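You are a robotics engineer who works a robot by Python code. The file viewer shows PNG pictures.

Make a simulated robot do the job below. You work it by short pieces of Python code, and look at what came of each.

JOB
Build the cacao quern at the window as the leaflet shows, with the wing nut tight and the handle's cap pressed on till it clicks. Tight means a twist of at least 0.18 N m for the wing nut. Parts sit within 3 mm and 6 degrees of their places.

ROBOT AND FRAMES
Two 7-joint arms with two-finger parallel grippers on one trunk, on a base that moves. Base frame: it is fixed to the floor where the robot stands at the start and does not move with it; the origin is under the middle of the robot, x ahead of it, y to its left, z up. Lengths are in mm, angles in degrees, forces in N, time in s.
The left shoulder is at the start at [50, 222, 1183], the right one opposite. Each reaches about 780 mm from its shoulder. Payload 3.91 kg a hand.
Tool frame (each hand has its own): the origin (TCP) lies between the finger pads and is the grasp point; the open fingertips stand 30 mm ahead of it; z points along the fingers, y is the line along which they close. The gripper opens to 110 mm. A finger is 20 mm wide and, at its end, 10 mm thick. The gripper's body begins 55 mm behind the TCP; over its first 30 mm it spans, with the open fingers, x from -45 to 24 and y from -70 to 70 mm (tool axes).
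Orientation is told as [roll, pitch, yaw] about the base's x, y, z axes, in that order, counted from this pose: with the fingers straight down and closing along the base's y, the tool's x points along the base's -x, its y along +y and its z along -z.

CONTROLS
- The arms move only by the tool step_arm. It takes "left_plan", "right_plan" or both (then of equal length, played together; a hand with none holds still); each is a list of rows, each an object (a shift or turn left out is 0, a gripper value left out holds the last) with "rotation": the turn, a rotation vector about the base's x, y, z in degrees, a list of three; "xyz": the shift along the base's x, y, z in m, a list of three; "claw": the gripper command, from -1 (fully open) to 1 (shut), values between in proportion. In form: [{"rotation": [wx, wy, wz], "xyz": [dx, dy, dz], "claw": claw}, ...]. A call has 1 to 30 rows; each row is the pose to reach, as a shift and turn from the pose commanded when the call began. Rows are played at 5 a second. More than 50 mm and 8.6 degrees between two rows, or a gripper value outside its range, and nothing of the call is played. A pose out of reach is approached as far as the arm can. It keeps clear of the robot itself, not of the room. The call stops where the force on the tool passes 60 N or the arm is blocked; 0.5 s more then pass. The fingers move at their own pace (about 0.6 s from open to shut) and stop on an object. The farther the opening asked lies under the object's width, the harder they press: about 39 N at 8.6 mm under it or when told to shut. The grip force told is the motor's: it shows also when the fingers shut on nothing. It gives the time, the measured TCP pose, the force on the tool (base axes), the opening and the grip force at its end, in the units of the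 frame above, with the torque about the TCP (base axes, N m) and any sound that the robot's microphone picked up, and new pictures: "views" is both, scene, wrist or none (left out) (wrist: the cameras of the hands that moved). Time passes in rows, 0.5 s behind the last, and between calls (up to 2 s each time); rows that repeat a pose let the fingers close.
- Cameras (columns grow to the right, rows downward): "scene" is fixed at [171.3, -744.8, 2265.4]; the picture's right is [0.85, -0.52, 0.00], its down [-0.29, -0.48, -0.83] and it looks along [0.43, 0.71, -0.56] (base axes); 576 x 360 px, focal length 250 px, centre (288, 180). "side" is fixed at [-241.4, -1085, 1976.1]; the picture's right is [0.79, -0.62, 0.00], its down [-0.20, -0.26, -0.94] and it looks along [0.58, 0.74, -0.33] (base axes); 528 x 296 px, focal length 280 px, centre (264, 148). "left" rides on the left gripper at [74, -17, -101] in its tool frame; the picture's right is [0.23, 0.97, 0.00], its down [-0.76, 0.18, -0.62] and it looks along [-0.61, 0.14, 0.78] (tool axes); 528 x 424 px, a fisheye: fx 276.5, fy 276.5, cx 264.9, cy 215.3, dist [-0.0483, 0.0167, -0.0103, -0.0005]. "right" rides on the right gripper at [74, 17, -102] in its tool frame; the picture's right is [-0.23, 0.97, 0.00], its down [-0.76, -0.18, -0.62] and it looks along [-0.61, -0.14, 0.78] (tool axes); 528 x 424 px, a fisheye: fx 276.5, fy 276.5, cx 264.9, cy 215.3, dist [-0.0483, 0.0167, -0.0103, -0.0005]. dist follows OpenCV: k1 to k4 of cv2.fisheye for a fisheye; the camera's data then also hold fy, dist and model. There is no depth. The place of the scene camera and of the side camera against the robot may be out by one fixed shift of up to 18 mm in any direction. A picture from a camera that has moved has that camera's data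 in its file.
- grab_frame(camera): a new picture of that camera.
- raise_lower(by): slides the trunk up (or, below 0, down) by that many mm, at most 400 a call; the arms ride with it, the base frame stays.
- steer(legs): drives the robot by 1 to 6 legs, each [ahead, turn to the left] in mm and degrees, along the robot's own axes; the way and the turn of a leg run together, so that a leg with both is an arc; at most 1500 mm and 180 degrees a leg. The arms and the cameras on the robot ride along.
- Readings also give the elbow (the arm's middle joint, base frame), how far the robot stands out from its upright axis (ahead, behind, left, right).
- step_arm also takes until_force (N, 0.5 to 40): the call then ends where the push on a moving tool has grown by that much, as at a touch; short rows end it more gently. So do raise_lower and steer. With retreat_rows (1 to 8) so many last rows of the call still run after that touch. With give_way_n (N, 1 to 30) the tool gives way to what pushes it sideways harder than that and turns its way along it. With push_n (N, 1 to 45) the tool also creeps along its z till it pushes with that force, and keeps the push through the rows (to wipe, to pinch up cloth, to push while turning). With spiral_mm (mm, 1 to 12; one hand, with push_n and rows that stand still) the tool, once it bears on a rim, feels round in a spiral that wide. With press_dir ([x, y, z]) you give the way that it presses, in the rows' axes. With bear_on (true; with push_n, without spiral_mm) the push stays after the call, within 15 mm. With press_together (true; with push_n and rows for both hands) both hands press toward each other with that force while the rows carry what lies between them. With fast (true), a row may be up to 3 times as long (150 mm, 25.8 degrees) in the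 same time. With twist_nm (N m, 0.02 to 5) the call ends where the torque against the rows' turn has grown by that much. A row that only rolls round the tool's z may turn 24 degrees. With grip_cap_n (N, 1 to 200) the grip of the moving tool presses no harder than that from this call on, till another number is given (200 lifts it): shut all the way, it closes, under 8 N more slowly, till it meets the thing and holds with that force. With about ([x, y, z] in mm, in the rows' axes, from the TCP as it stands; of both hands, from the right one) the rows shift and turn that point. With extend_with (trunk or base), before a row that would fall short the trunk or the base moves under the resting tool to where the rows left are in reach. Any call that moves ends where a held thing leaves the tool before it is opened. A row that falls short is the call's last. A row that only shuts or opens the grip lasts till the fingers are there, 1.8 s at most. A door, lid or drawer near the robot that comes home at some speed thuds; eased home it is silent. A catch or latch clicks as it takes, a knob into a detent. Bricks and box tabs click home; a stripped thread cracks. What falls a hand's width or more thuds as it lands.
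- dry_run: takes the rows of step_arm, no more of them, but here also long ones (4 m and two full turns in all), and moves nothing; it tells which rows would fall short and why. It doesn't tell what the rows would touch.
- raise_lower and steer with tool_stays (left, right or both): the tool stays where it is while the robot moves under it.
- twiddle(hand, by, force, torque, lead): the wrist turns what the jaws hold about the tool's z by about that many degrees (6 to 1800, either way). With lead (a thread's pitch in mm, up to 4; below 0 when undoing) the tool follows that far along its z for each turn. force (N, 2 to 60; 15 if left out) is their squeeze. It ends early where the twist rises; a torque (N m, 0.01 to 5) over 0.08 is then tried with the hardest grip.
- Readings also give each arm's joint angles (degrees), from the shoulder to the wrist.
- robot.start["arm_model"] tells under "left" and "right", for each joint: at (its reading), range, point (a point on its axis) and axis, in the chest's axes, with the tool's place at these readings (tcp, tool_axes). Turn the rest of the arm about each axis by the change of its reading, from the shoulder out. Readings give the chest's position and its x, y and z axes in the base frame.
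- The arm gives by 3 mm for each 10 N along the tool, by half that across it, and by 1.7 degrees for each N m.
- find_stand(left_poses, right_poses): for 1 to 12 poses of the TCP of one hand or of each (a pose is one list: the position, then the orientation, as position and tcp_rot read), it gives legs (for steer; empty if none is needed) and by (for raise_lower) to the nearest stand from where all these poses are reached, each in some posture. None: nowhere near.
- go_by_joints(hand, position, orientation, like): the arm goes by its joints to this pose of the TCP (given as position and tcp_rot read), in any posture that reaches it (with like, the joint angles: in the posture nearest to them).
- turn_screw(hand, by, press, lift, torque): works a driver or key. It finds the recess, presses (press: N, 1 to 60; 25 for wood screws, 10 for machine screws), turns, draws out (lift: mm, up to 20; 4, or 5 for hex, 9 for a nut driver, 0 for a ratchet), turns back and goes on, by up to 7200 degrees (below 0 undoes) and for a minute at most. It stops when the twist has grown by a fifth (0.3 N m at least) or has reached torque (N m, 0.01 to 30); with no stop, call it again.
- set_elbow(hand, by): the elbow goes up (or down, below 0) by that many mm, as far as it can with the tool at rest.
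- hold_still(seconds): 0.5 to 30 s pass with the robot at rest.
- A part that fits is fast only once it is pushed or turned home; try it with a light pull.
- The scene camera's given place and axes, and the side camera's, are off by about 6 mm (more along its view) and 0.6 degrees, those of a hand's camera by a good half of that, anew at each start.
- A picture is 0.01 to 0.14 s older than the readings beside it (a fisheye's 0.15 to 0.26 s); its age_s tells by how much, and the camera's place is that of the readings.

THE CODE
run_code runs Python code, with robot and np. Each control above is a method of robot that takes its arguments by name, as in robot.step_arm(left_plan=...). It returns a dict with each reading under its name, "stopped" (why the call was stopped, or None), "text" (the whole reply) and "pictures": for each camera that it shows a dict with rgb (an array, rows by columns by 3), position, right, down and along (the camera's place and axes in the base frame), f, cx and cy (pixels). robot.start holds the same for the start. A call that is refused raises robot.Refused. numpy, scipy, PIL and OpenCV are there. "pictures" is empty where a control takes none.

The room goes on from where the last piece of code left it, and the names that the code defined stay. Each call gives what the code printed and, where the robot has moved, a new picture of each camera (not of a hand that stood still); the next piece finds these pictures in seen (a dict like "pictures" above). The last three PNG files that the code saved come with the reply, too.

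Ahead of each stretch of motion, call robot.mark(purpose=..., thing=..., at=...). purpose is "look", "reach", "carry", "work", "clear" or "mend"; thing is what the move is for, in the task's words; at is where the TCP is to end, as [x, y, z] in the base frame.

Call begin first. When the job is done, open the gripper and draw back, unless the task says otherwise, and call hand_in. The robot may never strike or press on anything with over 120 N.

Request:
begin()

```text
The code runs in /workdir/runs/start0.
clock: 0.0
left_position: [317.1, 249.1, 1233.4]
left_tcp_rot: [0.0, 0.1, 0.0]
left_ft_force: [-0.1, 0.1, 0.1]
left_wrist_torque: [0.02, 0.0, 0.01]
left_width: 110.0
left_grasp_force: 0.1
left_joint angles: [-12.5, 129.9, 44.7, 112.0, -43.5, 96.4, -134.7]
left_elbow: [107.9, 442.7, 1376.2]
right_position: [388.3, -106.8, 1163.6]
right_tcp_rot: [0.1, 0.0, 0.1]
right_ft_force: [0.8, 0.7, -0.4]
right_wrist_torque: [0.03, -0.01, -0.02]
right_width: 110.0
right_grasp_force: 0.0
right_joint angles: [130.8, 31.6, -107.6, 102.8, -55.7, 88.4, -114.7]
right_elbow: [254.6, -362.3, 1347.7]
trunk travel left (down, up): [-425.0, 57.0]
robot x, y, heading: [2.4, -4.7, 0.2]
stands out: [434.0, 293.0, 516.0, 427.0]
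chest position: [0.7, -0.5, 1183.5]
chest axes: [[1.0, 0.0, 0.0], [0.0, 1.0, 0.0], [0.0, 0.0, 1.0]]
at 0 s; pictures: scene, right, left, side
```

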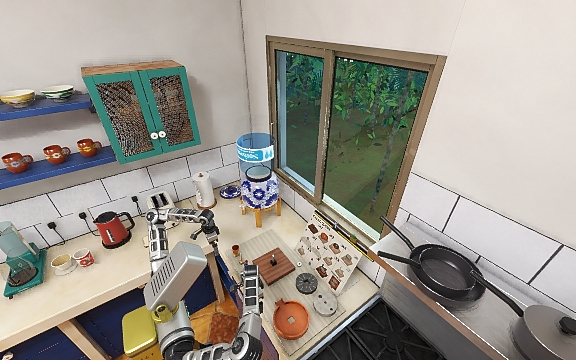

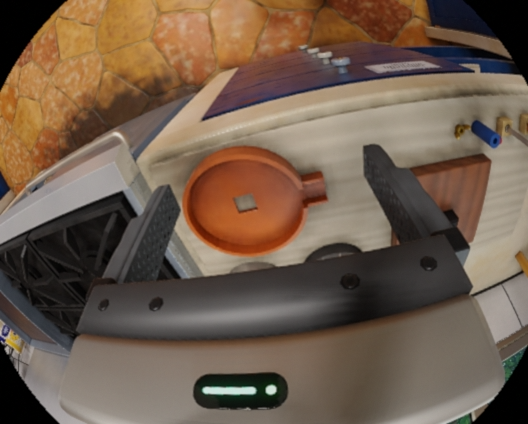

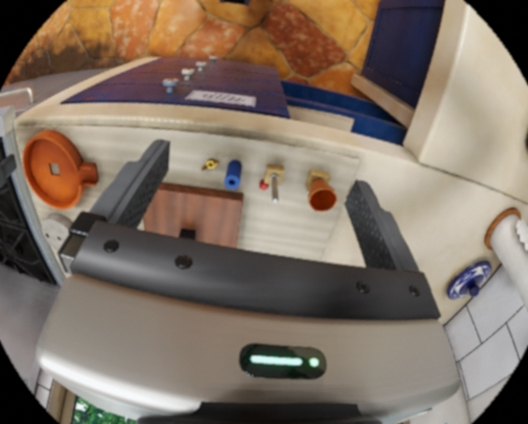

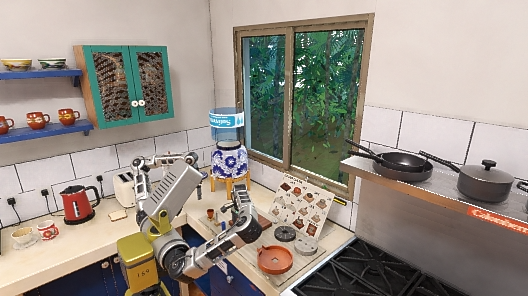

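```python
from PIL import Image
import cv2, os
print(os.getcwd(), os.listdir('.'))
P=robot.start['pictures']
for k,v in P.items():
    print(k,{a:(b if a!='rgb' else b.shape) for a,b in v.items()})
def crop(p,box,s,name):
    im=Image.fromarray(p['rgb']).crop(box)
    im=im.resize((im.width*s,im.height*s),Image.BICUBIC); im.save(name)
crop(P['scene'],(220,200,380,360),6,'a.png')
crop(P['side'],(195,160,345,296),6,'b.png')
crop(P['left'],(130,120,370,270),4,'c.png')
print(robot.start.keys())
print(robot.start['arm_model'])
```

```text
/workdir/runs/start0 ['now.json', '.link', '.new', '.mark', '.shown', 'printed.txt', 'pics']
scene {'position': array([ 171.3, -744.8, 2265.4]), 'right': array([ 0.8532, -0.5216,  0.    ]), 'down': array([-0.2931, -0.4794, -0.8272]), 'along': array([ 0.4315,  0.7058, -0.5618]), 'f': 249.5, 'cx': 288.0, 'cy': 180.0, 'age_s': 0.1, 'rgb': (360, 576, 3)}
right {'position': array([ 314.2,  -91.2, 1266. ]), 'right': array([ 2.270e-01,  9.739e-01, -6.000e-04]), 'down': array([ 0.7622, -0.1773,  0.6227]), 'along': array([ 0.6062, -0.1418, -0.7825]), 'f': 276.5, 'cx': 264.9, 'cy': 215.3, 'fy': 276.5, 'dist': array([-0.0483,  0.0167, -0.0103, -0.0005]), 'model': 'fisheye', 'age_s': 0.215, 'rgb': (424, 528, 3)}
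left {'position': array([ 243.2,  232.1, 1334.3]), 'right': array([-0.2262,  0.9741, -0.001 ]), 'down': array([0.7614, 0.1774, 0.6235]), 'along': array([ 0.6075,  0.1404, -0.7819]), 'f': 276.5, 'cx': 264.9, 'cy': 215.3, 'fy': 276.5, 'dist': array([-0.0483,  0.0167, -0.0103, -0.0005]), 'model': 'fisheye', 'age_s': 0.213, 'rgb': (424, 528, 3)}
side {'position': array([ -241.4, -1085. ,  1976.1]), 'right': array([ 0.7857, -0.6186,  0.    ]), 'down': array([-0.2033, -0.2582, -0.9445]), 'along': array([ 0.5842,  0.7421, -0.3286]), 'f': 280.0, 'cx': 264.0, 'cy': 148.0, 'age_s': 0.087, 'rgb': (296, 528, 3)}
dict_keys(['stopped', 'text', 'clock', 'left_position', 'left_tcp_rot', 'left_ft_force', 'left_wrist_torque', 'left_width', 'left_grasp_force', 'left_joint angles', 'left_elbow', 'right_position', 'right_tcp_rot', 'right_ft_force', 'right_wrist_torque', 'right_width', 'right_grasp_force', 'right_joint angles', 'right_elbow', 'trunk travel left (down, up)', 'robot x, y, heading', 'stands out', 'chest position', 'chest axes', 'pictures', 'arm_model'])
{'left': {'at': [-12.45, 129.9, 44.69, 112.04, -43.52, 96.38, -134.73], 'range': [[-66.0, 170.0], [-23.0, 147.0], [-147.0, 147.0], [2.0, 144.0], [-164.0, 164.0], [-115.0, 115.0], [-172.0, 172.0]], 'point': [[50.0, 157.8, 0.0], [50.0, 222.2, 0.0], [62.3, 290.7, 55.9], [107.4, 441.5, 193.9], [180.5, 387.3, 218.5], [317.5, 249.1, 240.3], [317.5, 249.1, 185.3]], 'axis': [[0.0, -1.0, 0.0], [0.9765, 0.0, -0.2156], [-0.1383, -0.7672, -0.6263], [0.5691, 0.456, -0.6842], [-0.6995, 0.7059, -0.1112], [0.7103, 0.7039, 0.0002], [-0.0001, -0.0001, 1.0]], 'slides': [False, False, False, False, False, False, False], 'tcp': [317.5, 249.1, 50.3], 'tool_axes': [[-1.0, -0.0002, -0.0001], [-0.0002, 1.0, 0.0001], [0.0001, 0.0001, -1.0]]}, 'right': {'at':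 [130.78, 31.61, -107.56, 102.79, -55.65, 88.41, -114.73], 'range': [[-66.0, 170.0], [-23.0, 147.0], [-147.0, 147.0], [2.0, 144.0], [-164.0, 164.0], [-115.0, 115.0], [-172.0, 172.0]], 'point': [[50.0, -157.8, 0.0], [50.0, -222.2, 0.0], [107.6, -269.0, 49.7], [253.4, -362.0, 167.5], [307.1, -285.0, 176.2], [389.1, -107.2, 170.8], [389.1, -107.2, 115.8]], 'axis': [[0.0, -1.0, 0.0], [0.6531, 0.0, -0.7572], [0.6449, -0.5242, 0.5562], [-0.5029, 0.257, 0.8253], [0.4184, 0.9078, -0.0277], [-0.9082, 0.4186, -0.0001], [0.0001, 0.0, -1.0]], 'slides': [False, False, False, False, False, False, False], 'tcp': [389.1, -107.2, -19.2], 'tool_axes': [[-1.0, 0.0003, -0.0001], [0.0003, 1.0, 0.0], [0.0001, 0.0, -1.0]]}}
at 0 s; pictures: a.png, b.png, c.png
```

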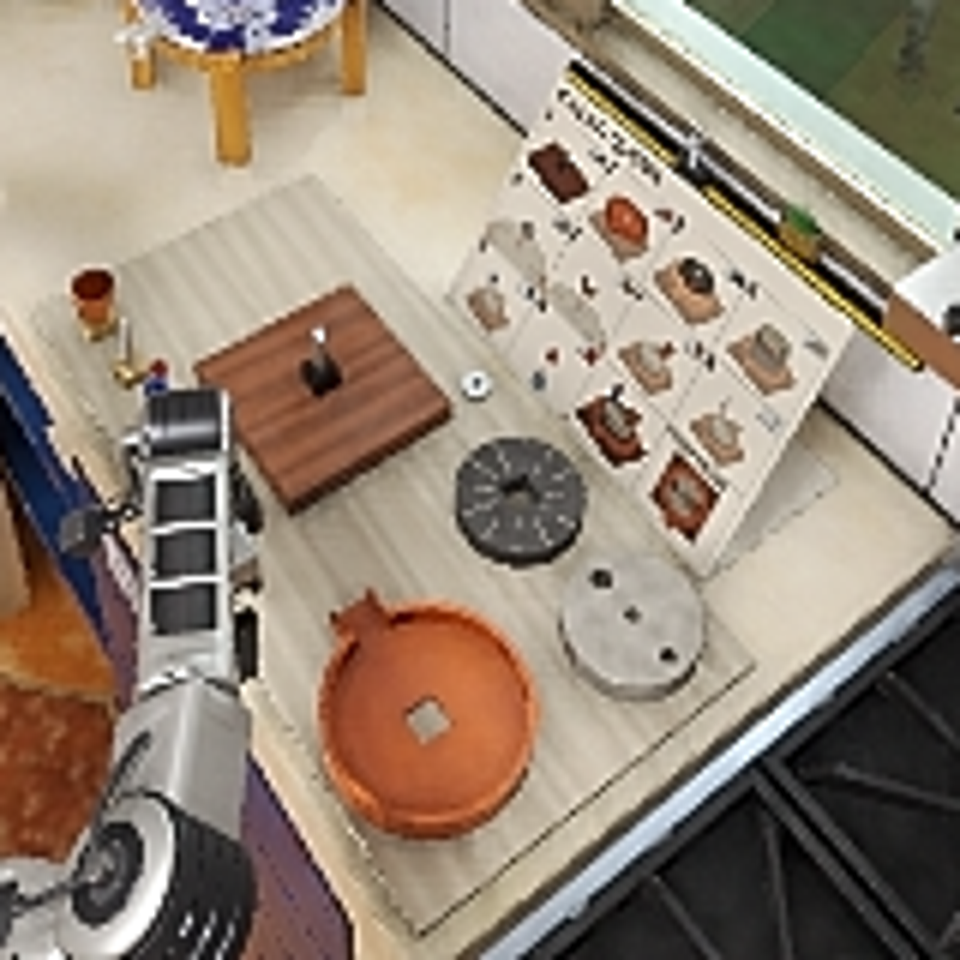

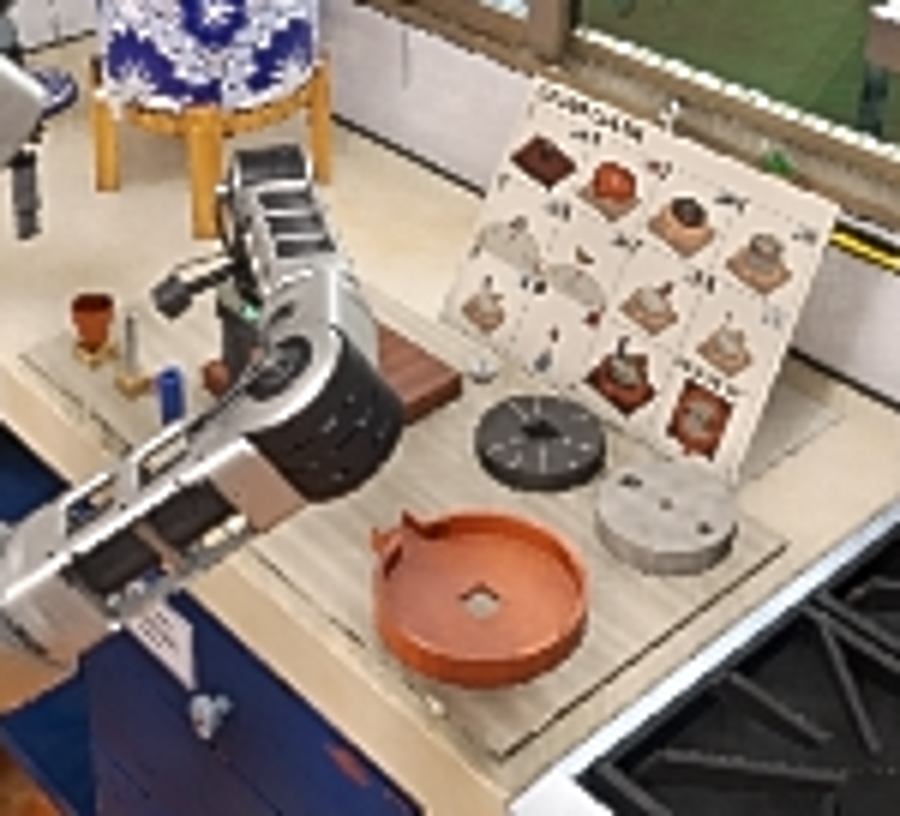

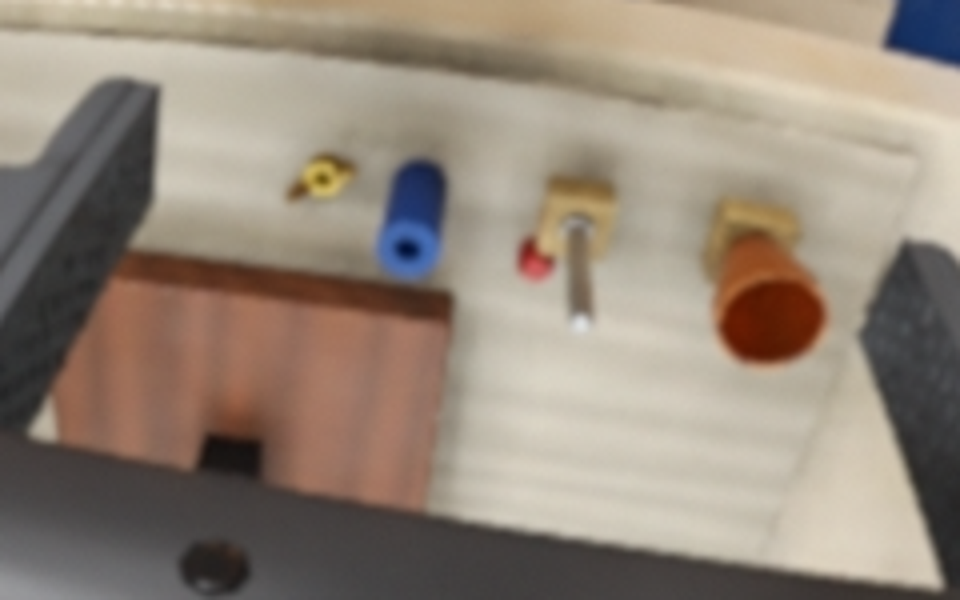

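```python
from scipy.spatial.transform import Rotation as Rot
from scipy.optimize import least_squares
np.set_printoptions(precision=2,suppress=True,linewidth=160)
def camR(p):
    M=np.array([p['right'],p['down'],p['along']],float)
    U,_,Vt=np.linalg.svd(M); return U@Vt
def proj(p,X):
    X=np.atleast_2d(np.array(X,float)); c=(X-p['position'])@camR(p).T
    if p.get('model')=='fisheye':
        r=np.hypot(c[:,0],c[:,1]); th=np.arctan2(r,c[:,2]); k=p['dist']
        td=th*(1+k[0]*th**2+k[1]*th**4+k[2]*th**6+k[3]*th**8)
        s=td/np.maximum(r,1e-9)
        return np.c_[p['cx']+p['f']*s*c[:,0],p['cy']+p['fy']*s*c[:,1]]
    return np.c_[p['cx']+p['f']*c[:,0]/c[:,2],p['cy']+p['f']*c[:,1]/c[:,2]]
def ray(p,uv):
    uv=np.atleast_2d(np.array(uv,float))
    x=(uv[:,0]-p['cx'])/p['f']; y=(uv[:,1]-p['cy'])/p['f']
    if p.get('model')=='fisheye':
        td=np.hypot(x,y); th=td.copy(); k=p['dist']
        for i in range(20):
            f=th*(1+k[0]*th**2+k[1]*th**4+k[2]*th**6+k[3]*th**8)-td
            th-=f/(1+3*k[0]*th**2+5*k[1]*th**4+7*k[2]*th**6+9*k[3]*th**8)
        s=np.sin(th)/np.maximum(td,1e-9); c=np.c_[x*s,y*s,np.cos(th)]
    else:
        c=np.c_[x,y,np.ones_like(x)]; c/=np.linalg.norm(c,axis=1)[:,None]
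    return c@camR(p)
def onz(p,uv,z):
    d=ray(p,uv); t=(z-p['position'][2])/d[:,2]; return p['position']+d*t[:,None]
def tri(obs):
    A=np.zeros((3,3)); b=np.zeros(3)
    for p,uv in obs:
        d=ray(p,uv)[0]; M=np.eye(3)-np.outer(d,d); A+=M; b+=M@p['position']
    X=np.linalg.solve(A,b)
    return X,[np.round(proj(p,X)[0]-uv,1) for p,uv in obs]
S=lambda x,y:(220+x/6-0.5,200+y/6-0.5)
D=lambda x,y:(195+x/6-0.5,160+y/6-0.5)
L=lambda x,y:(130+x/4-0.5,120+y/4-0.5)
sc,sd,lf,rt=P['scene'],P['side'],P['left'],P['right']
print('tray hole',tri([(sc,S(428,720)),(sd,D(480,600)),(rt,(245.5,203)),(lf,(55,170))]))
print('tray hole hands',tri([(rt,(245.5,203)),(lf,(55,170))]))
print('hopper top',tri([(sc,S(92,285)),(sd,D(92,302)),(lf,L(770,320))]))
print('pin top',tri([(sc,S(124,322)),(sd,D(130,315)),(lf,L(581,322))]))
print('blue top',tri([(sd,D(170,375)),(lf,L(408,248)),(rt,(494,140))]))
print('leaf TL',tri([(sc,S(568,70)),(sd,D(537,75))]))
print('leaf TR',tri([(sc,S(853,322)),(sd,D(838,210))]))
print('leaf BL',tri([(sc,S(447,295)),(sd,D(440,318))]))
print('leaf BR',tri([(sc,S(703,577)),(sd,D(730,490))]))
print('dark stone',tri([(sc,S(518,487)),(sd,D(540,428))]))
print('light stone',tri([(sc,S(632,614)),(sd,D(667,503))]))
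print('washer',tri([(sc,S(477,384)),(sd,D(482,370))]))
print('base corner',tri([(sc,S(452,405)),(sd,D(461,375))]))
print('mat corner',tri([(sc,S(755,665)),(sd,D(788,545))]))
print('mat corner',tri([(sc,S(418,937)),(sd,D(500,757))]))
print('mat corner',tri([(sc,S(32,315)),(sd,D(20,357)),(lf,L(918,155))]))
crop(P['right'],(160,120,528,290),3,'a.png')
crop(P['scene'],(290,205,370,300),12,'b.png')
crop(P['side'],(262,168,340,245),12,'c.png')
```

```text
tray hole (array([ 545.7 , -171.94,  922.23]), [array([ 1.1, -2.2]), array([-0.4,  1.7]), array([ 2.4, -3. ]), array([-3.1, -0.1])])
tray hole hands (array([ 562.06, -182.08,  901.5 ]), [array([-0.3, -1.2]), array([-0.1,  0.9])])
hopper top (array([ 449.64,  362.37, 1008.57]), [array([ 0.4, -0.7]), array([-0.8,  0.5]), array([-2.1,  0.2])])
pin top (array([ 457.85,  291.64, 1021.31]), [array([ 0.3, -1.2]), array([-0.7,  0.9]), array([-2.8,  0.1])])
blue top (array([476.13, 231.15, 972.43]), [array([0.5, 1. ]), array([-0.9,  2.6]), array([ 3.5, -1.9])])
leaf TL (array([ 953.81,  210.98, 1190.4 ]), [array([-0.1, -0. ]), array([0.1, 0. ])])
leaf TR (array([ 976.87, -194.09, 1183.39]), [array([0.6, 0.1]), array([-0.5, -0. ])])
leaf BL (array([795.48, 194.19, 941.65]), [array([0.4, 0.1]), array([-0.4, -0.1])])
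leaf BR (array([ 818.77, -214.88,  945.69]), [array([0.7, 0.2]), array([-0.7, -0.1])])
dark stone (array([710.78, -64.8 , 978.87]), [array([0.5, 0.2]), array([-0.5, -0.1])])
light stone (array([ 724.28, -222.07,  980.71]), [array([0.5, 0.2]), array([-0.5, -0.1])])
washer (array([750.75,  67.7 , 958.29]), [array([0.3, 0.1]), array([-0.3, -0.1])])
base corner (array([703.49,  44.43, 984.01]), [array([0.2, 0.1]), array([-0.2, -0. ])])
mat corner (array([ 803.14, -300.88,  944.8 ]), [array([0.4, 0.1]), array([-0.4, -0.1])])
mat corner (array([ 436.56, -324.62,  946.69]), [array([0.4, 0.1]), array([-0.4, -0.1])])
mat corner (array([394.68, 425.88, 932.63]), [array([ 0.5, -1. ]), array([-0.2,  0.1]), array([-1.4, -3.3])])
at 0 s; pictures: a.png, b.png, c.png
```

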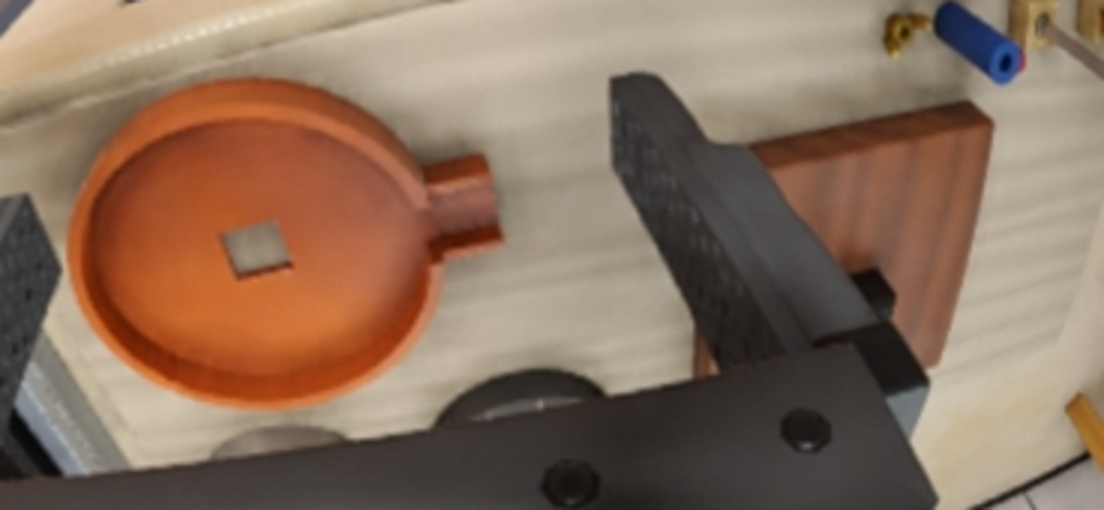

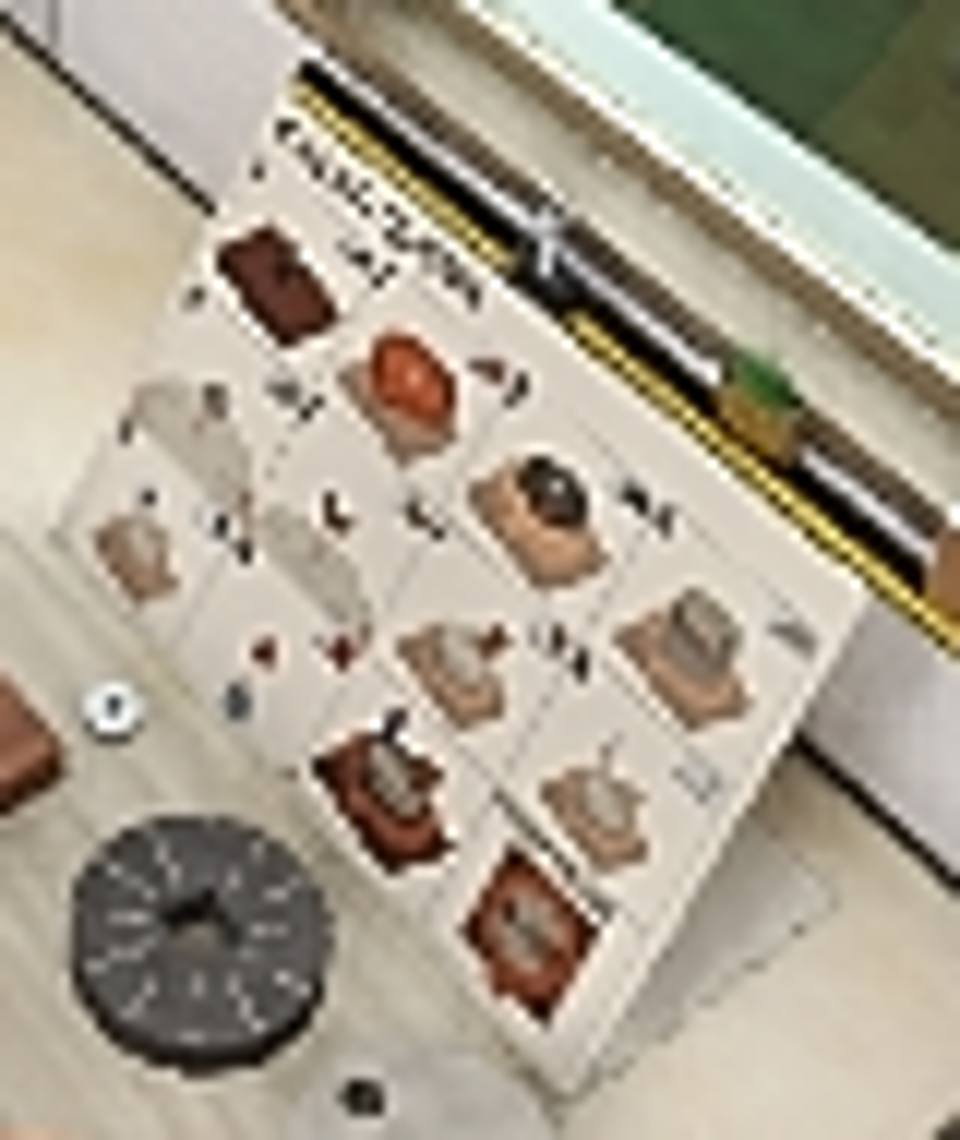

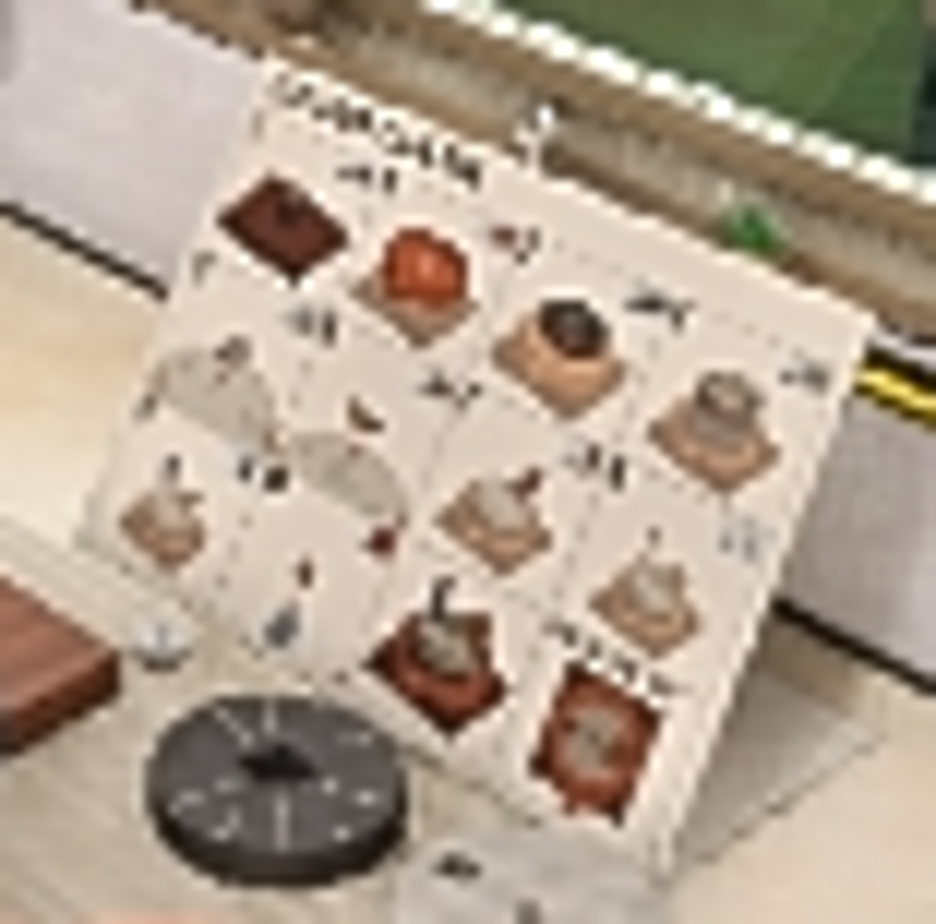

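```python
R0=np.diag([-1.,1,-1])
def Rm(rpy): return Rot.from_euler('xyz',rpy,degrees=True).as_matrix()@R0
def rpy(R): return Rot.from_matrix(R@R0).as_euler('xyz',degrees=True)
last=robot.start
cmd={h:[np.array(last[h+'_position'],float),Rm(last[h+'_tcp_rot'])] for h in('left','right')}
LOG=[]; PICS=[]
def w2c(w): return float(np.clip(1-2*w/110.,-1,1))
claw={'left':-1.,'right':-1.}
def path(h,wps,v=40.,w=7.5,n=None,ease=True,rnd=25.):
    # wps: list of (pos, R or None, width or None); corners rounded
    p0,Ra=cmd[h]; pts=[p0]; Rs=[Ra]; cs=[claw[h]]
    for wp in wps:
        pts.append(np.array(wp[0],float))
        r=wp[1] if len(wp)>1 else None
        Rs.append(Rs[-1] if r is None else (Rm(r) if np.size(r)==3 else np.array(r)))
        c=wp[2] if len(wp)>2 else None
        cs.append(cs[-1] if c is None else w2c(c))
    T=[0]
    for i in range(1,len(pts)):
        a=np.degrees(Rot.from_matrix(Rs[i]@Rs[i-1].T).magnitude())
        T.append(T[-1]+max(np.linalg.norm(pts[i]-pts[i-1])/v,a/w,0.05))
    T=np.array(T); tt=np.linspace(0,T[-1],600)
    from scipy.spatial.transform import Slerp
    PP=np.array([np.interp(tt,T,np.array(pts)[:,k]) for k in range(3)]).T
    if len(pts)>2 and rnd>0:
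        m=int(min(rnd/v/(tt[1]),min(np.diff(T))/2/tt[1]))
        if m>1:
            ext=np.vstack([2*PP[0]-PP[m:0:-1],PP,2*PP[-1]-PP[-2:-m-2:-1]])
            PP=np.array([np.convolve(ext[:,k],np.ones(2*m+1)/(2*m+1),'valid') for k in range(3)]).T
    if n is None: n=int(np.ceil(T[-1]*(1.15 if ease else 1)))+(1 if ease else 0)
    u=np.arange(1,n+1)/n
    if ease and n>2:
        a=min(0.25,1.5/n); vm=1/(1-a)
        u=np.where(u<a,vm*u*u/(2*a),np.where(u>1-a,1-vm*(1-u)**2/(2*a),vm*(u-a/2)))
    ts=np.clip(u*T[-1],0,T[-1]); sl=Slerp(T,Rot.from_matrix(np.array(Rs)))
    rows=[]
    for t in ts:
        p=np.array([np.interp(t,tt,PP[:,k]) for k in range(3)])
        rows.append({'xyz':((p-p0)/1000).tolist(),'rotation':(sl([t])[0]*Rot.from_matrix(Ra).inv()).as_rotvec(degrees=True).tolist(),'claw':float(np.interp(t,T,cs))})
    return rows
def show(r,hs=('left','right')):
    for h in hs:
        print(h,'p',np.array(r[h+'_position']),'rot',np.array(r[h+'_tcp_rot']),'F',np.array(r[h+'_ft_force']),'T',np.array(r[h+'_wrist_torque']),'w',r[h+'_width'],'g',r[h+'_grasp_force'],'q',np.round(r[h+'_joint angles']))
    known={'stopped','text','clock','trunk travel left (down, up)','robot x, y, heading','stands out','chest position','chest axes','pictures','arm_model'}
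    ex={k:v for k,v in r.items() if k not in known and not any(k==h+'_'+s for h in('left','right') for s in('position','tcp_rot','ft_force','wrist_torque','width','grasp_force','joint angles','elbow'))}
    print('t',r.get('clock'),'stopped:',r['stopped'],ex)
def sync(h,r=None):
    r=r or last
    cmd[h]=[np.array(r[h+'_position'],float),Rm(r[h+'_tcp_rot'])]
def play(quiet=False,**kw):
    global last
    r=robot.step_arm(**kw); last=r; LOG.append(r); hs=[]
    for h in('left','right'):
        pl=kw.get(h+'_plan')
        if pl:
            hs.append(h); e=pl[-1]
            for row in pl:
                if 'claw' in row: claw[h]=row['claw']
            if r['stopped'] or any(k in kw for k in('push_n','give_way_n','about')): sync(h,r)
            else:
                cmd[h]=[cmd[h][0]+1000*np.array(e.get('xyz',[0,0,0])),Rot.from_rotvec(e.get('rotation',[0,0,0]),degrees=True).as_matrix()@cmd[h][1]]
    if not quiet: show(r,hs)
    return r
def go(h,wps,v=40.,w=7.5,n=None,ease=True,rnd=25.,**kw):
    return play(**{h+'_plan':path(h,wps,v,w,n,ease,rnd)},**kw)
def snap(c):
    r=robot.grab_frame(camera=c); p=r['pictures'][c]; p['tcp']=np.array(last[c+'_position']) if c in cmd else None
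    if c in cmd: p['R']=Rm(last[c+'_tcp_rot'])
    PICS.append(p); return p
rows=path('right',[((720,-50,1160),(0,-35,0))])
print(len(rows)); print(robot.dry_run(right_plan=rows)['text'])
```

```text
11
right hand would fall short: row 10, 11 (row 10: the arm is stretched; short by 10.0 mm and 1.0 degrees; no clear posture reaches the last pose from here; it does with the base 100.0 mm ahead and 0.0 to the left; it does with the tool turned by [17.0, -21.0, 12.0] degrees about the base axes; with extend_with the robot looks for a place from which the rows are in reach)
at 0 s; pictures: scene, side
```

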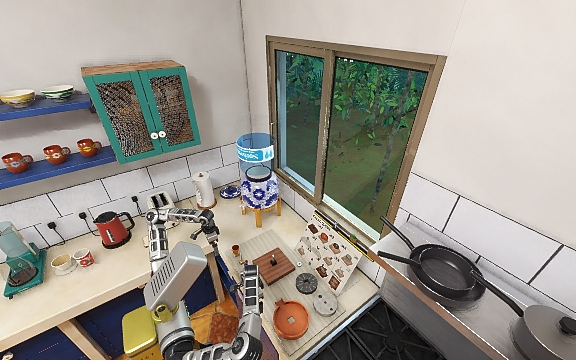

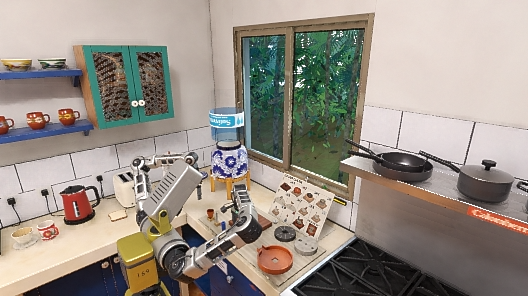

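```python
crop(P['scene'],(100,220,340,360),4,'a.png')
crop(P['left'],(0,0,528,200),2,'b.png')
crop(P['right'],(0,0,528,200),2,'c.png')
for z in (900,905,910):
    print(z)
    print(' counter edge L',onz(lf,[(100,105),(200,107),(350,132)],z))
    print(' tray R',onz(rt,[(245,147),(245,256),(183,205),(305,200)],z+22))
    print(' mat sc',onz(sc,[S(755,665),S(418,937),S(32,315),S(312,175)],z),'\n mat sd',onz(sd,[D(788,545),D(500,757),D(20,357)],z),'\n mat hands',onz(lf,L(918,155),z),onz(rt,(151,165),z))
print('dark',onz(sc,[S(455,495),S(587,495),S(520,487)],930))
print('light',onz(sc,[S(560,620),S(707,625),S(632,614)],930))
print('knobs',tri([(lf,(169,85)),(rt,(341,64))]),tri([(lf,(186,73)),(rt,(326,56))]))
print(robot.find_stand(right_poses=[[740,-230,930,0,0,0],[730,-70,930,0,0,0],[620,130,1050,0,0,0]]))
```

```text
900
 counter edge L [[400.04 -37.66 900.  ]
 [384.53 155.79 900.  ]
 [369.09 411.08 900.  ]]
 tray R [[ 459.2  -152.95  922.  ]
 [ 664.8  -210.37  922.  ]
 [ 530.6  -276.2   922.  ]
 [ 565.42  -86.72  922.  ]]
 mat sc [[ 823.03 -283.91  900.  ]
 [ 444.71 -308.27  900.  ]
 [ 394.57  448.23  900.  ]
 [ 771.48  476.29  900.  ]] 
 mat sd [[ 850.11 -268.7   900.  ]
 [ 468.47 -291.69  900.  ]
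 [ 415.91  473.56  900.  ]] 
 mat hands [[412.42 446.81 900.  ]] [[ 457.46 -310.43  900.  ]]
905
 counter edge L [[398.24 -34.55 905.  ]
 [382.9  156.67 905.  ]
 [367.64 409.02 905.  ]]
 tray R [[ 457.09 -152.05  927.  ]
 [ 659.7  -208.64  927.  ]
 [ 527.45 -273.52  927.  ]
 [ 561.77  -86.78  927.  ]]
 mat sc [[ 820.65 -285.6   905.  ]
 [ 443.71 -309.87  905.  ]
 [ 393.75  443.86  905.  ]
 [ 769.28  471.82  905.  ]] 
 mat sd [[ 845.04 -272.49  905.  ]
 [ 465.17 -295.38  905.  ]
 [ 412.85  466.31  905.  ]] 
 mat hands [[410.47 444.34 905.  ]] [[ 455.5  -307.43  905.  ]]
910
 counter edge L [[396.43 -31.45 910.  ]
 [381.28 157.55 910.  ]
 [366.19 406.96 910.  ]]
 tray R [[ 454.98 -151.16  932.  ]
 [ 654.61 -206.91  932.  ]
 [ 524.31 -270.83  932.  ]
 [ 558.12  -86.85  932.  ]]
 mat sc [[ 818.26 -287.29  910.  ]
 [ 442.71 -311.47  910.  ]
 [ 392.93  439.49  910.  ]
 [ 767.08  467.35  910.  ]] 
 mat sd [[ 839.97 -276.28  910.  ]
 [ 461.87 -299.06  910.  ]
 [ 409.8   459.07  910.  ]] 
 mat hands [[408.53 441.87 910.  ]] [[ 453.55 -304.44  910.  ]]
dark [[670.94 -11.13 930.  ]
 [782.56 -79.37 930.  ]
 [730.98 -37.46 930.  ]]
light [[ 684.07 -168.99  930.  ]
 [ 796.38 -243.21  930.  ]
 [ 744.19 -199.05  930.  ]]
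knobs (array([401.03,  41.45, 717.  ]), [array([-0. ,  0.6]), array([-0.3, -0.7])]) (array([397.62,  42.09, 569.56]), [array([-0. ,  0.9]), array([-0.4, -0.9])])
{'stopped': None, 'text': 'legs: [[0.0, -45.0], [106.1, 0.0], [0.0, 105.0]]\nby: 0.0', 'legs': [[0.0, -45.0], [106.1, 0.0], [0.0, 105.0]], 'by': 0.0, 'pictures': {}}
at 0 s; pictures: scene, side, a.png, b.png, c.png
```

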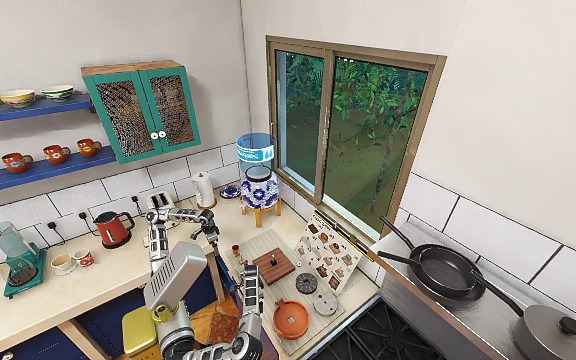

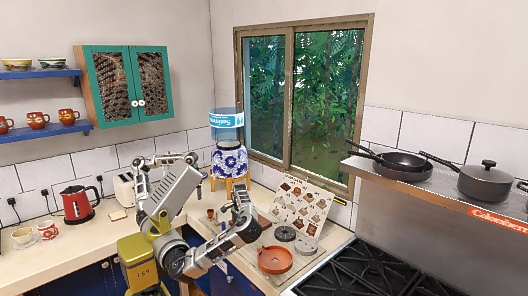

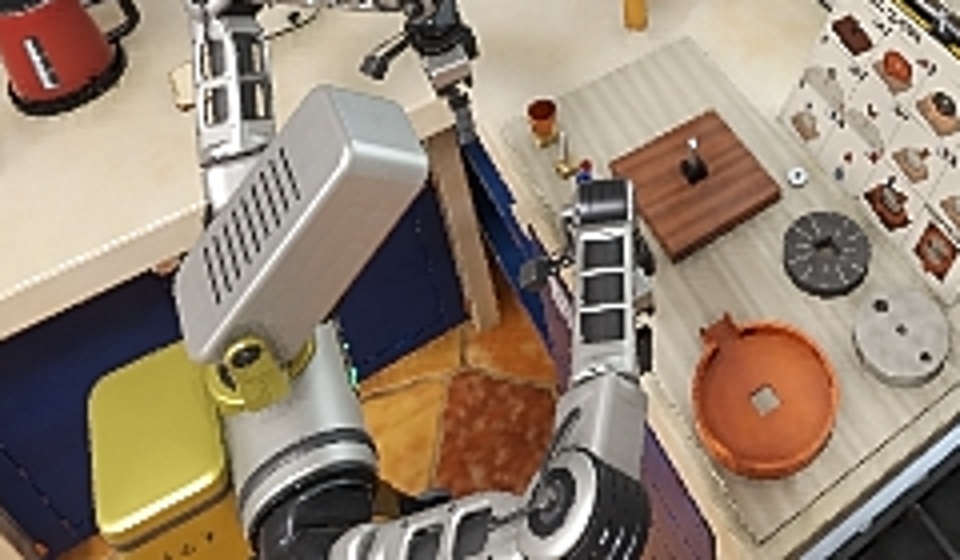

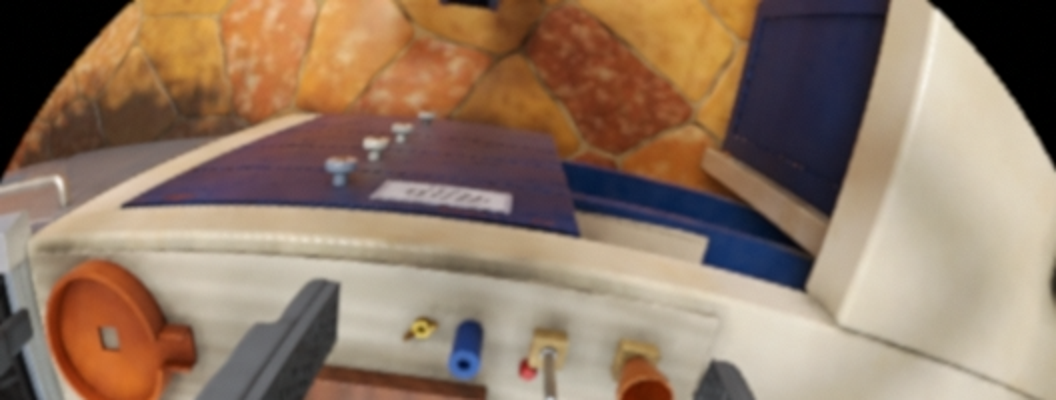

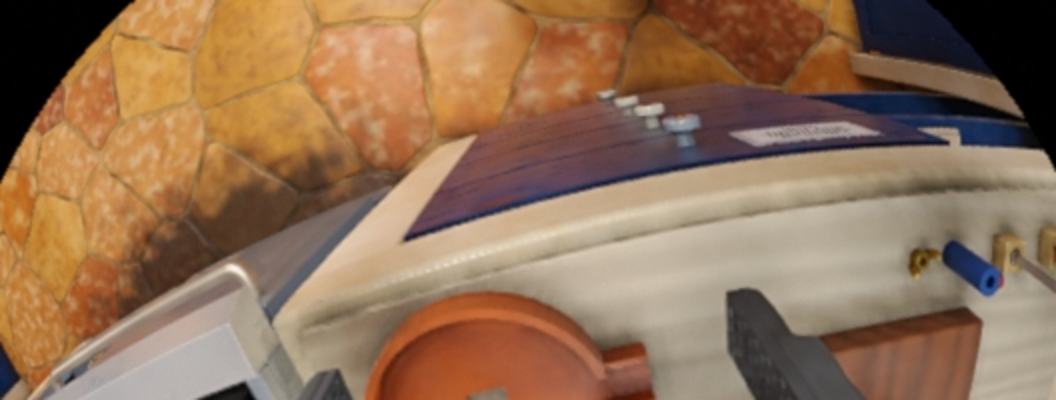

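```python
for z in (0,100,200,300,600,900): print(z,onz(lf,[(221,2),(248,3)],z))
print('door bottom',onz(lf,[(160,57),(276,66)],100),onz(lf,[(160,57),(276,66)],0))
print('left cabinet',onz(lf,[(404,144),(420,162),(466,2)],905))
print(onz(rt,[(118,133),(0,205)],850))
crop(P['left'],(180,0,300,40),8,'a.png')
crop(P['side'],(90,140,300,296),5,'b.png')
crop(P['scene'],(285,262,350,325),14,'c.png')
```

```text
0 [[123.34  -0.81   0.  ]
 [108.87 121.68   0.  ]]
100 [[132.32  16.64 100.  ]
 [118.94 129.95 100.  ]]
200 [[141.3   34.1  200.  ]
 [129.01 138.23 200.  ]]
300 [[150.29  51.56 300.  ]
 [139.07 146.5  300.  ]]
600 [[177.24 103.92 600.  ]
 [169.28 171.33 600.  ]]
900 [[204.19 156.29 900.  ]
 [199.48 196.16 900.  ]]
door bottom [[ 422.   -212.11  100.  ]
 [ 384.45  313.15  100.  ]] [[ 436.48 -248.1     0.  ]
 [ 395.9   319.72    0.  ]]
left cabinet [[355.64 520.08 905.  ]
 [378.25 574.16 905.  ]
 [ 26.93 546.01 905.  ]]
[[ 397.28 -376.71  850.  ]
 [ 418.61 -929.52  850.  ]]
at 0 s; pictures: a.png, b.png, c.png
```

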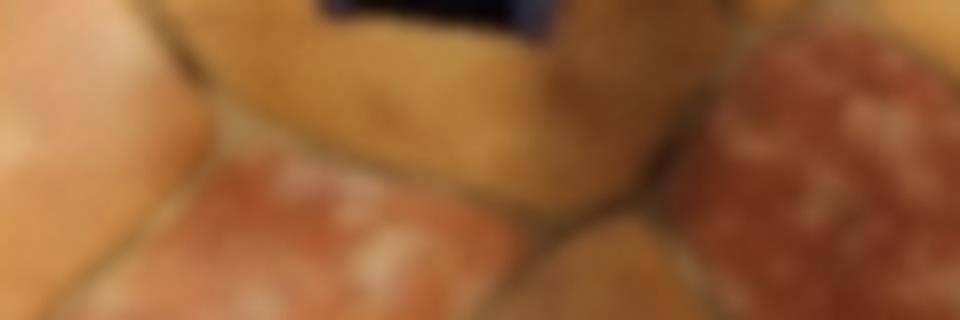

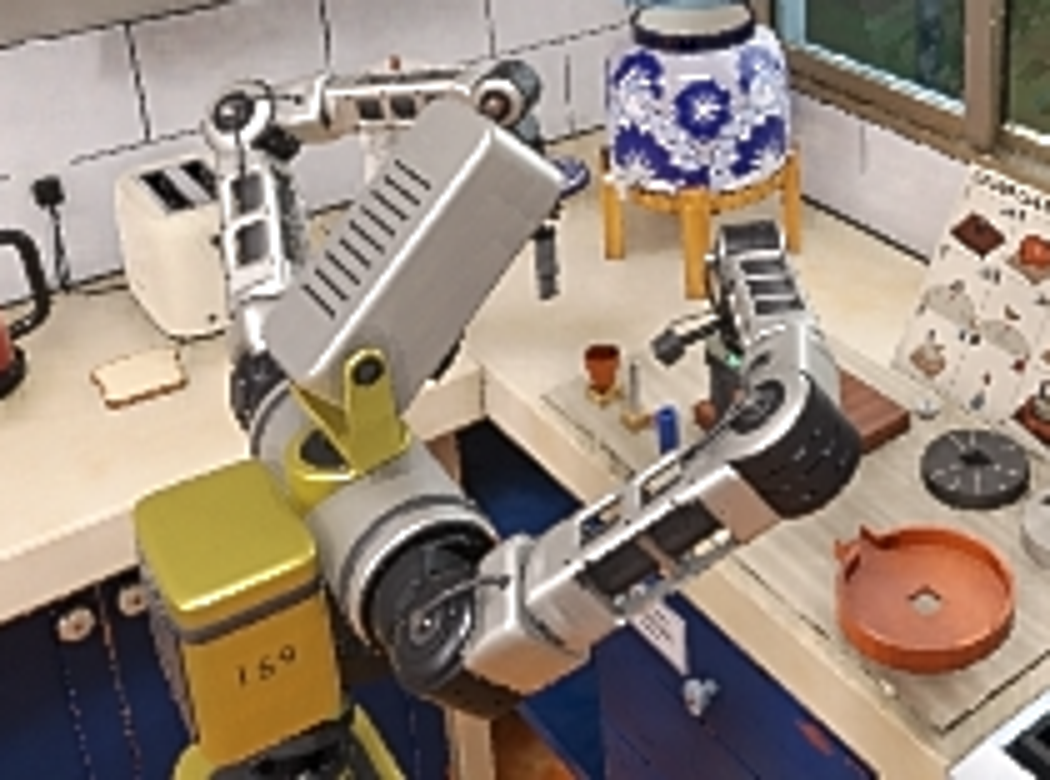

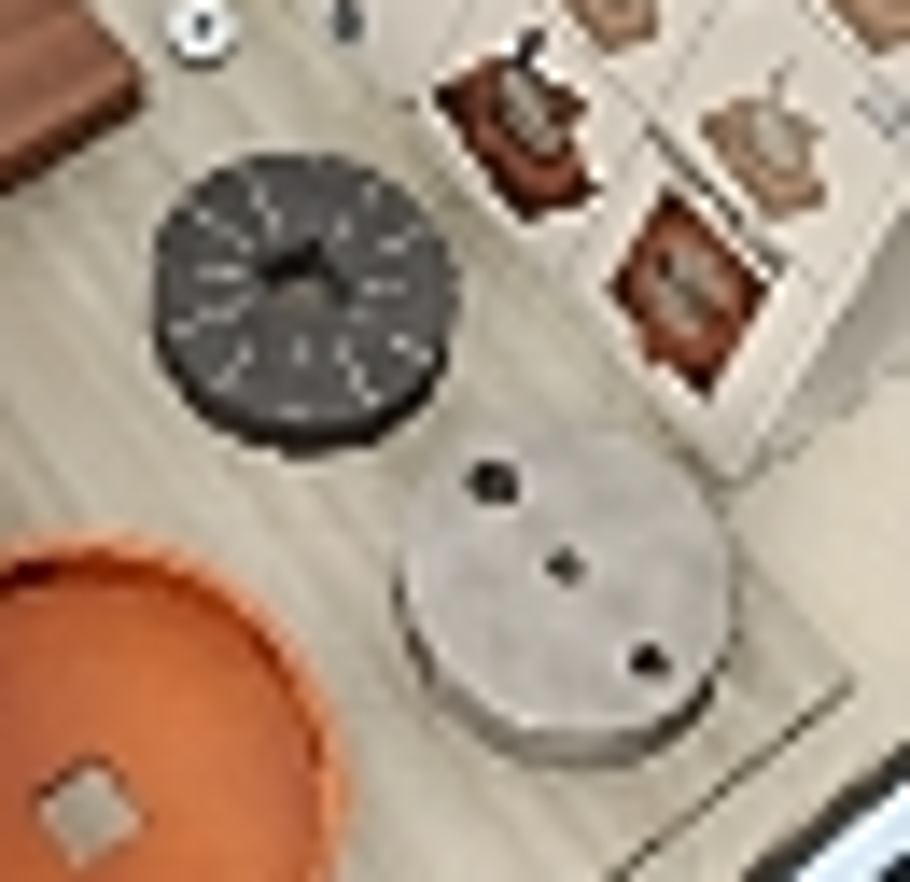

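```python
robot.mark(purpose='reach',thing='quern parts on the counter',at=[548,-107,1164])
r=robot.steer(legs=[[160,0]]); last=r; print(r['text'])
sync('left');sync('right')
L1=snap('left'); R1=snap('right')
rows=path('right',[((770,-40,1150),(0,-38,0))])
print(len(rows)); print(robot.dry_run(right_plan=rows)['text'])
```

```text
clock: 4.6
left_position: [403.2, 248.3, 1234.2]
left_tcp_rot: [0.0, 0.1, 0.1]
left_ft_force: [-0.3, 0.1, 0.5]
left_wrist_torque: [-0.02, -0.03, -0.03]
left_width: 110.0
left_grasp_force: 0.1
left_joint angles: [-12.5, 129.9, 44.7, 112.0, -43.5, 96.4, -134.7]
left_elbow: [190.9, 439.6, 1377.4]
right_position: [474.9, -107.3, 1163.5]
right_tcp_rot: [0.1, 0.0, 0.1]
right_ft_force: [-0.2, -0.2, 0.9]
right_wrist_torque: [0.0, 0.01, -0.02]
right_width: 110.0
right_grasp_force: 0.0
right_joint angles: [130.8, 31.6, -107.6, 102.8, -55.7, 88.4, -114.7]
right_elbow: [338.6, -360.8, 1351.3]
trunk travel left (down, up): [-425.0, 57.0]
robot x, y, heading: [85.2, -0.2, 0.3]
stands out: [434.0, 293.0, 516.0, 427.0]
chest position: [85.0, 0.3, 1182.9]
chest axes: [[1.0, 0.001, 0.0], [-0.001, 1.0, 0.0], [0.0, 0.0, 1.0]]
stops so far: 1
stopped in leg 1: the robot was blocked (the scanner: something stands in the base's way); the commanded pose is now the measured one
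10
every row is in reach
at 5 s; pictures: scene, right, left, side
```

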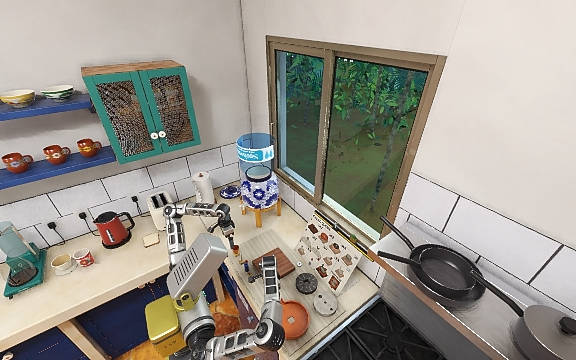

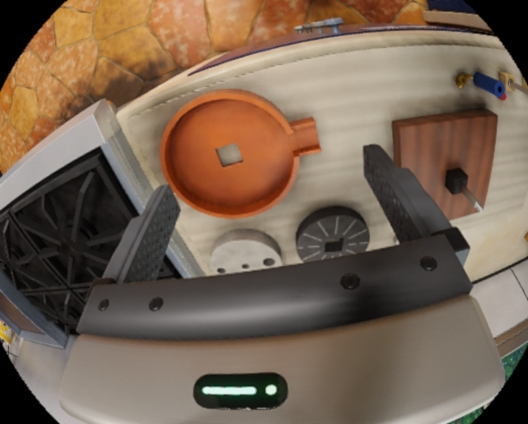

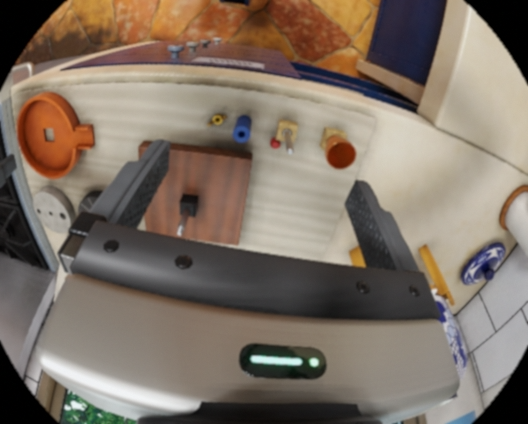

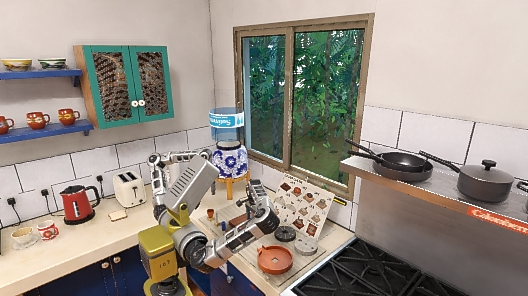

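```python
robot.mark(purpose='look',thing='leaflet',at=[770,-40,1150])
r=go('right',[((770,-40,1150),(0,-38,0))])
R2=snap('right')
im=Image.fromarray(R2['rgb']).rotate(180).resize((528*3,424*3),Image.BICUBIC).crop((0,380,1584,1272)); im.save('a.png')
```

```text
right p [ 770.   -42.  1151.5] rot [ -0.1 -38.   -0.2] F [-0.6  0.3  1.5] T [-0.03 -0.01  0.01] w 110.0 g 0.1 q [ 111.    0. -113.   42.  -84.   62. -136.]
t 7.0 stopped: None {"right joints allow a turn about the tool's z of": [310.0, -30.0], 'stops so far': 1}
at 7 s; pictures: scene, right, side, a.png
```

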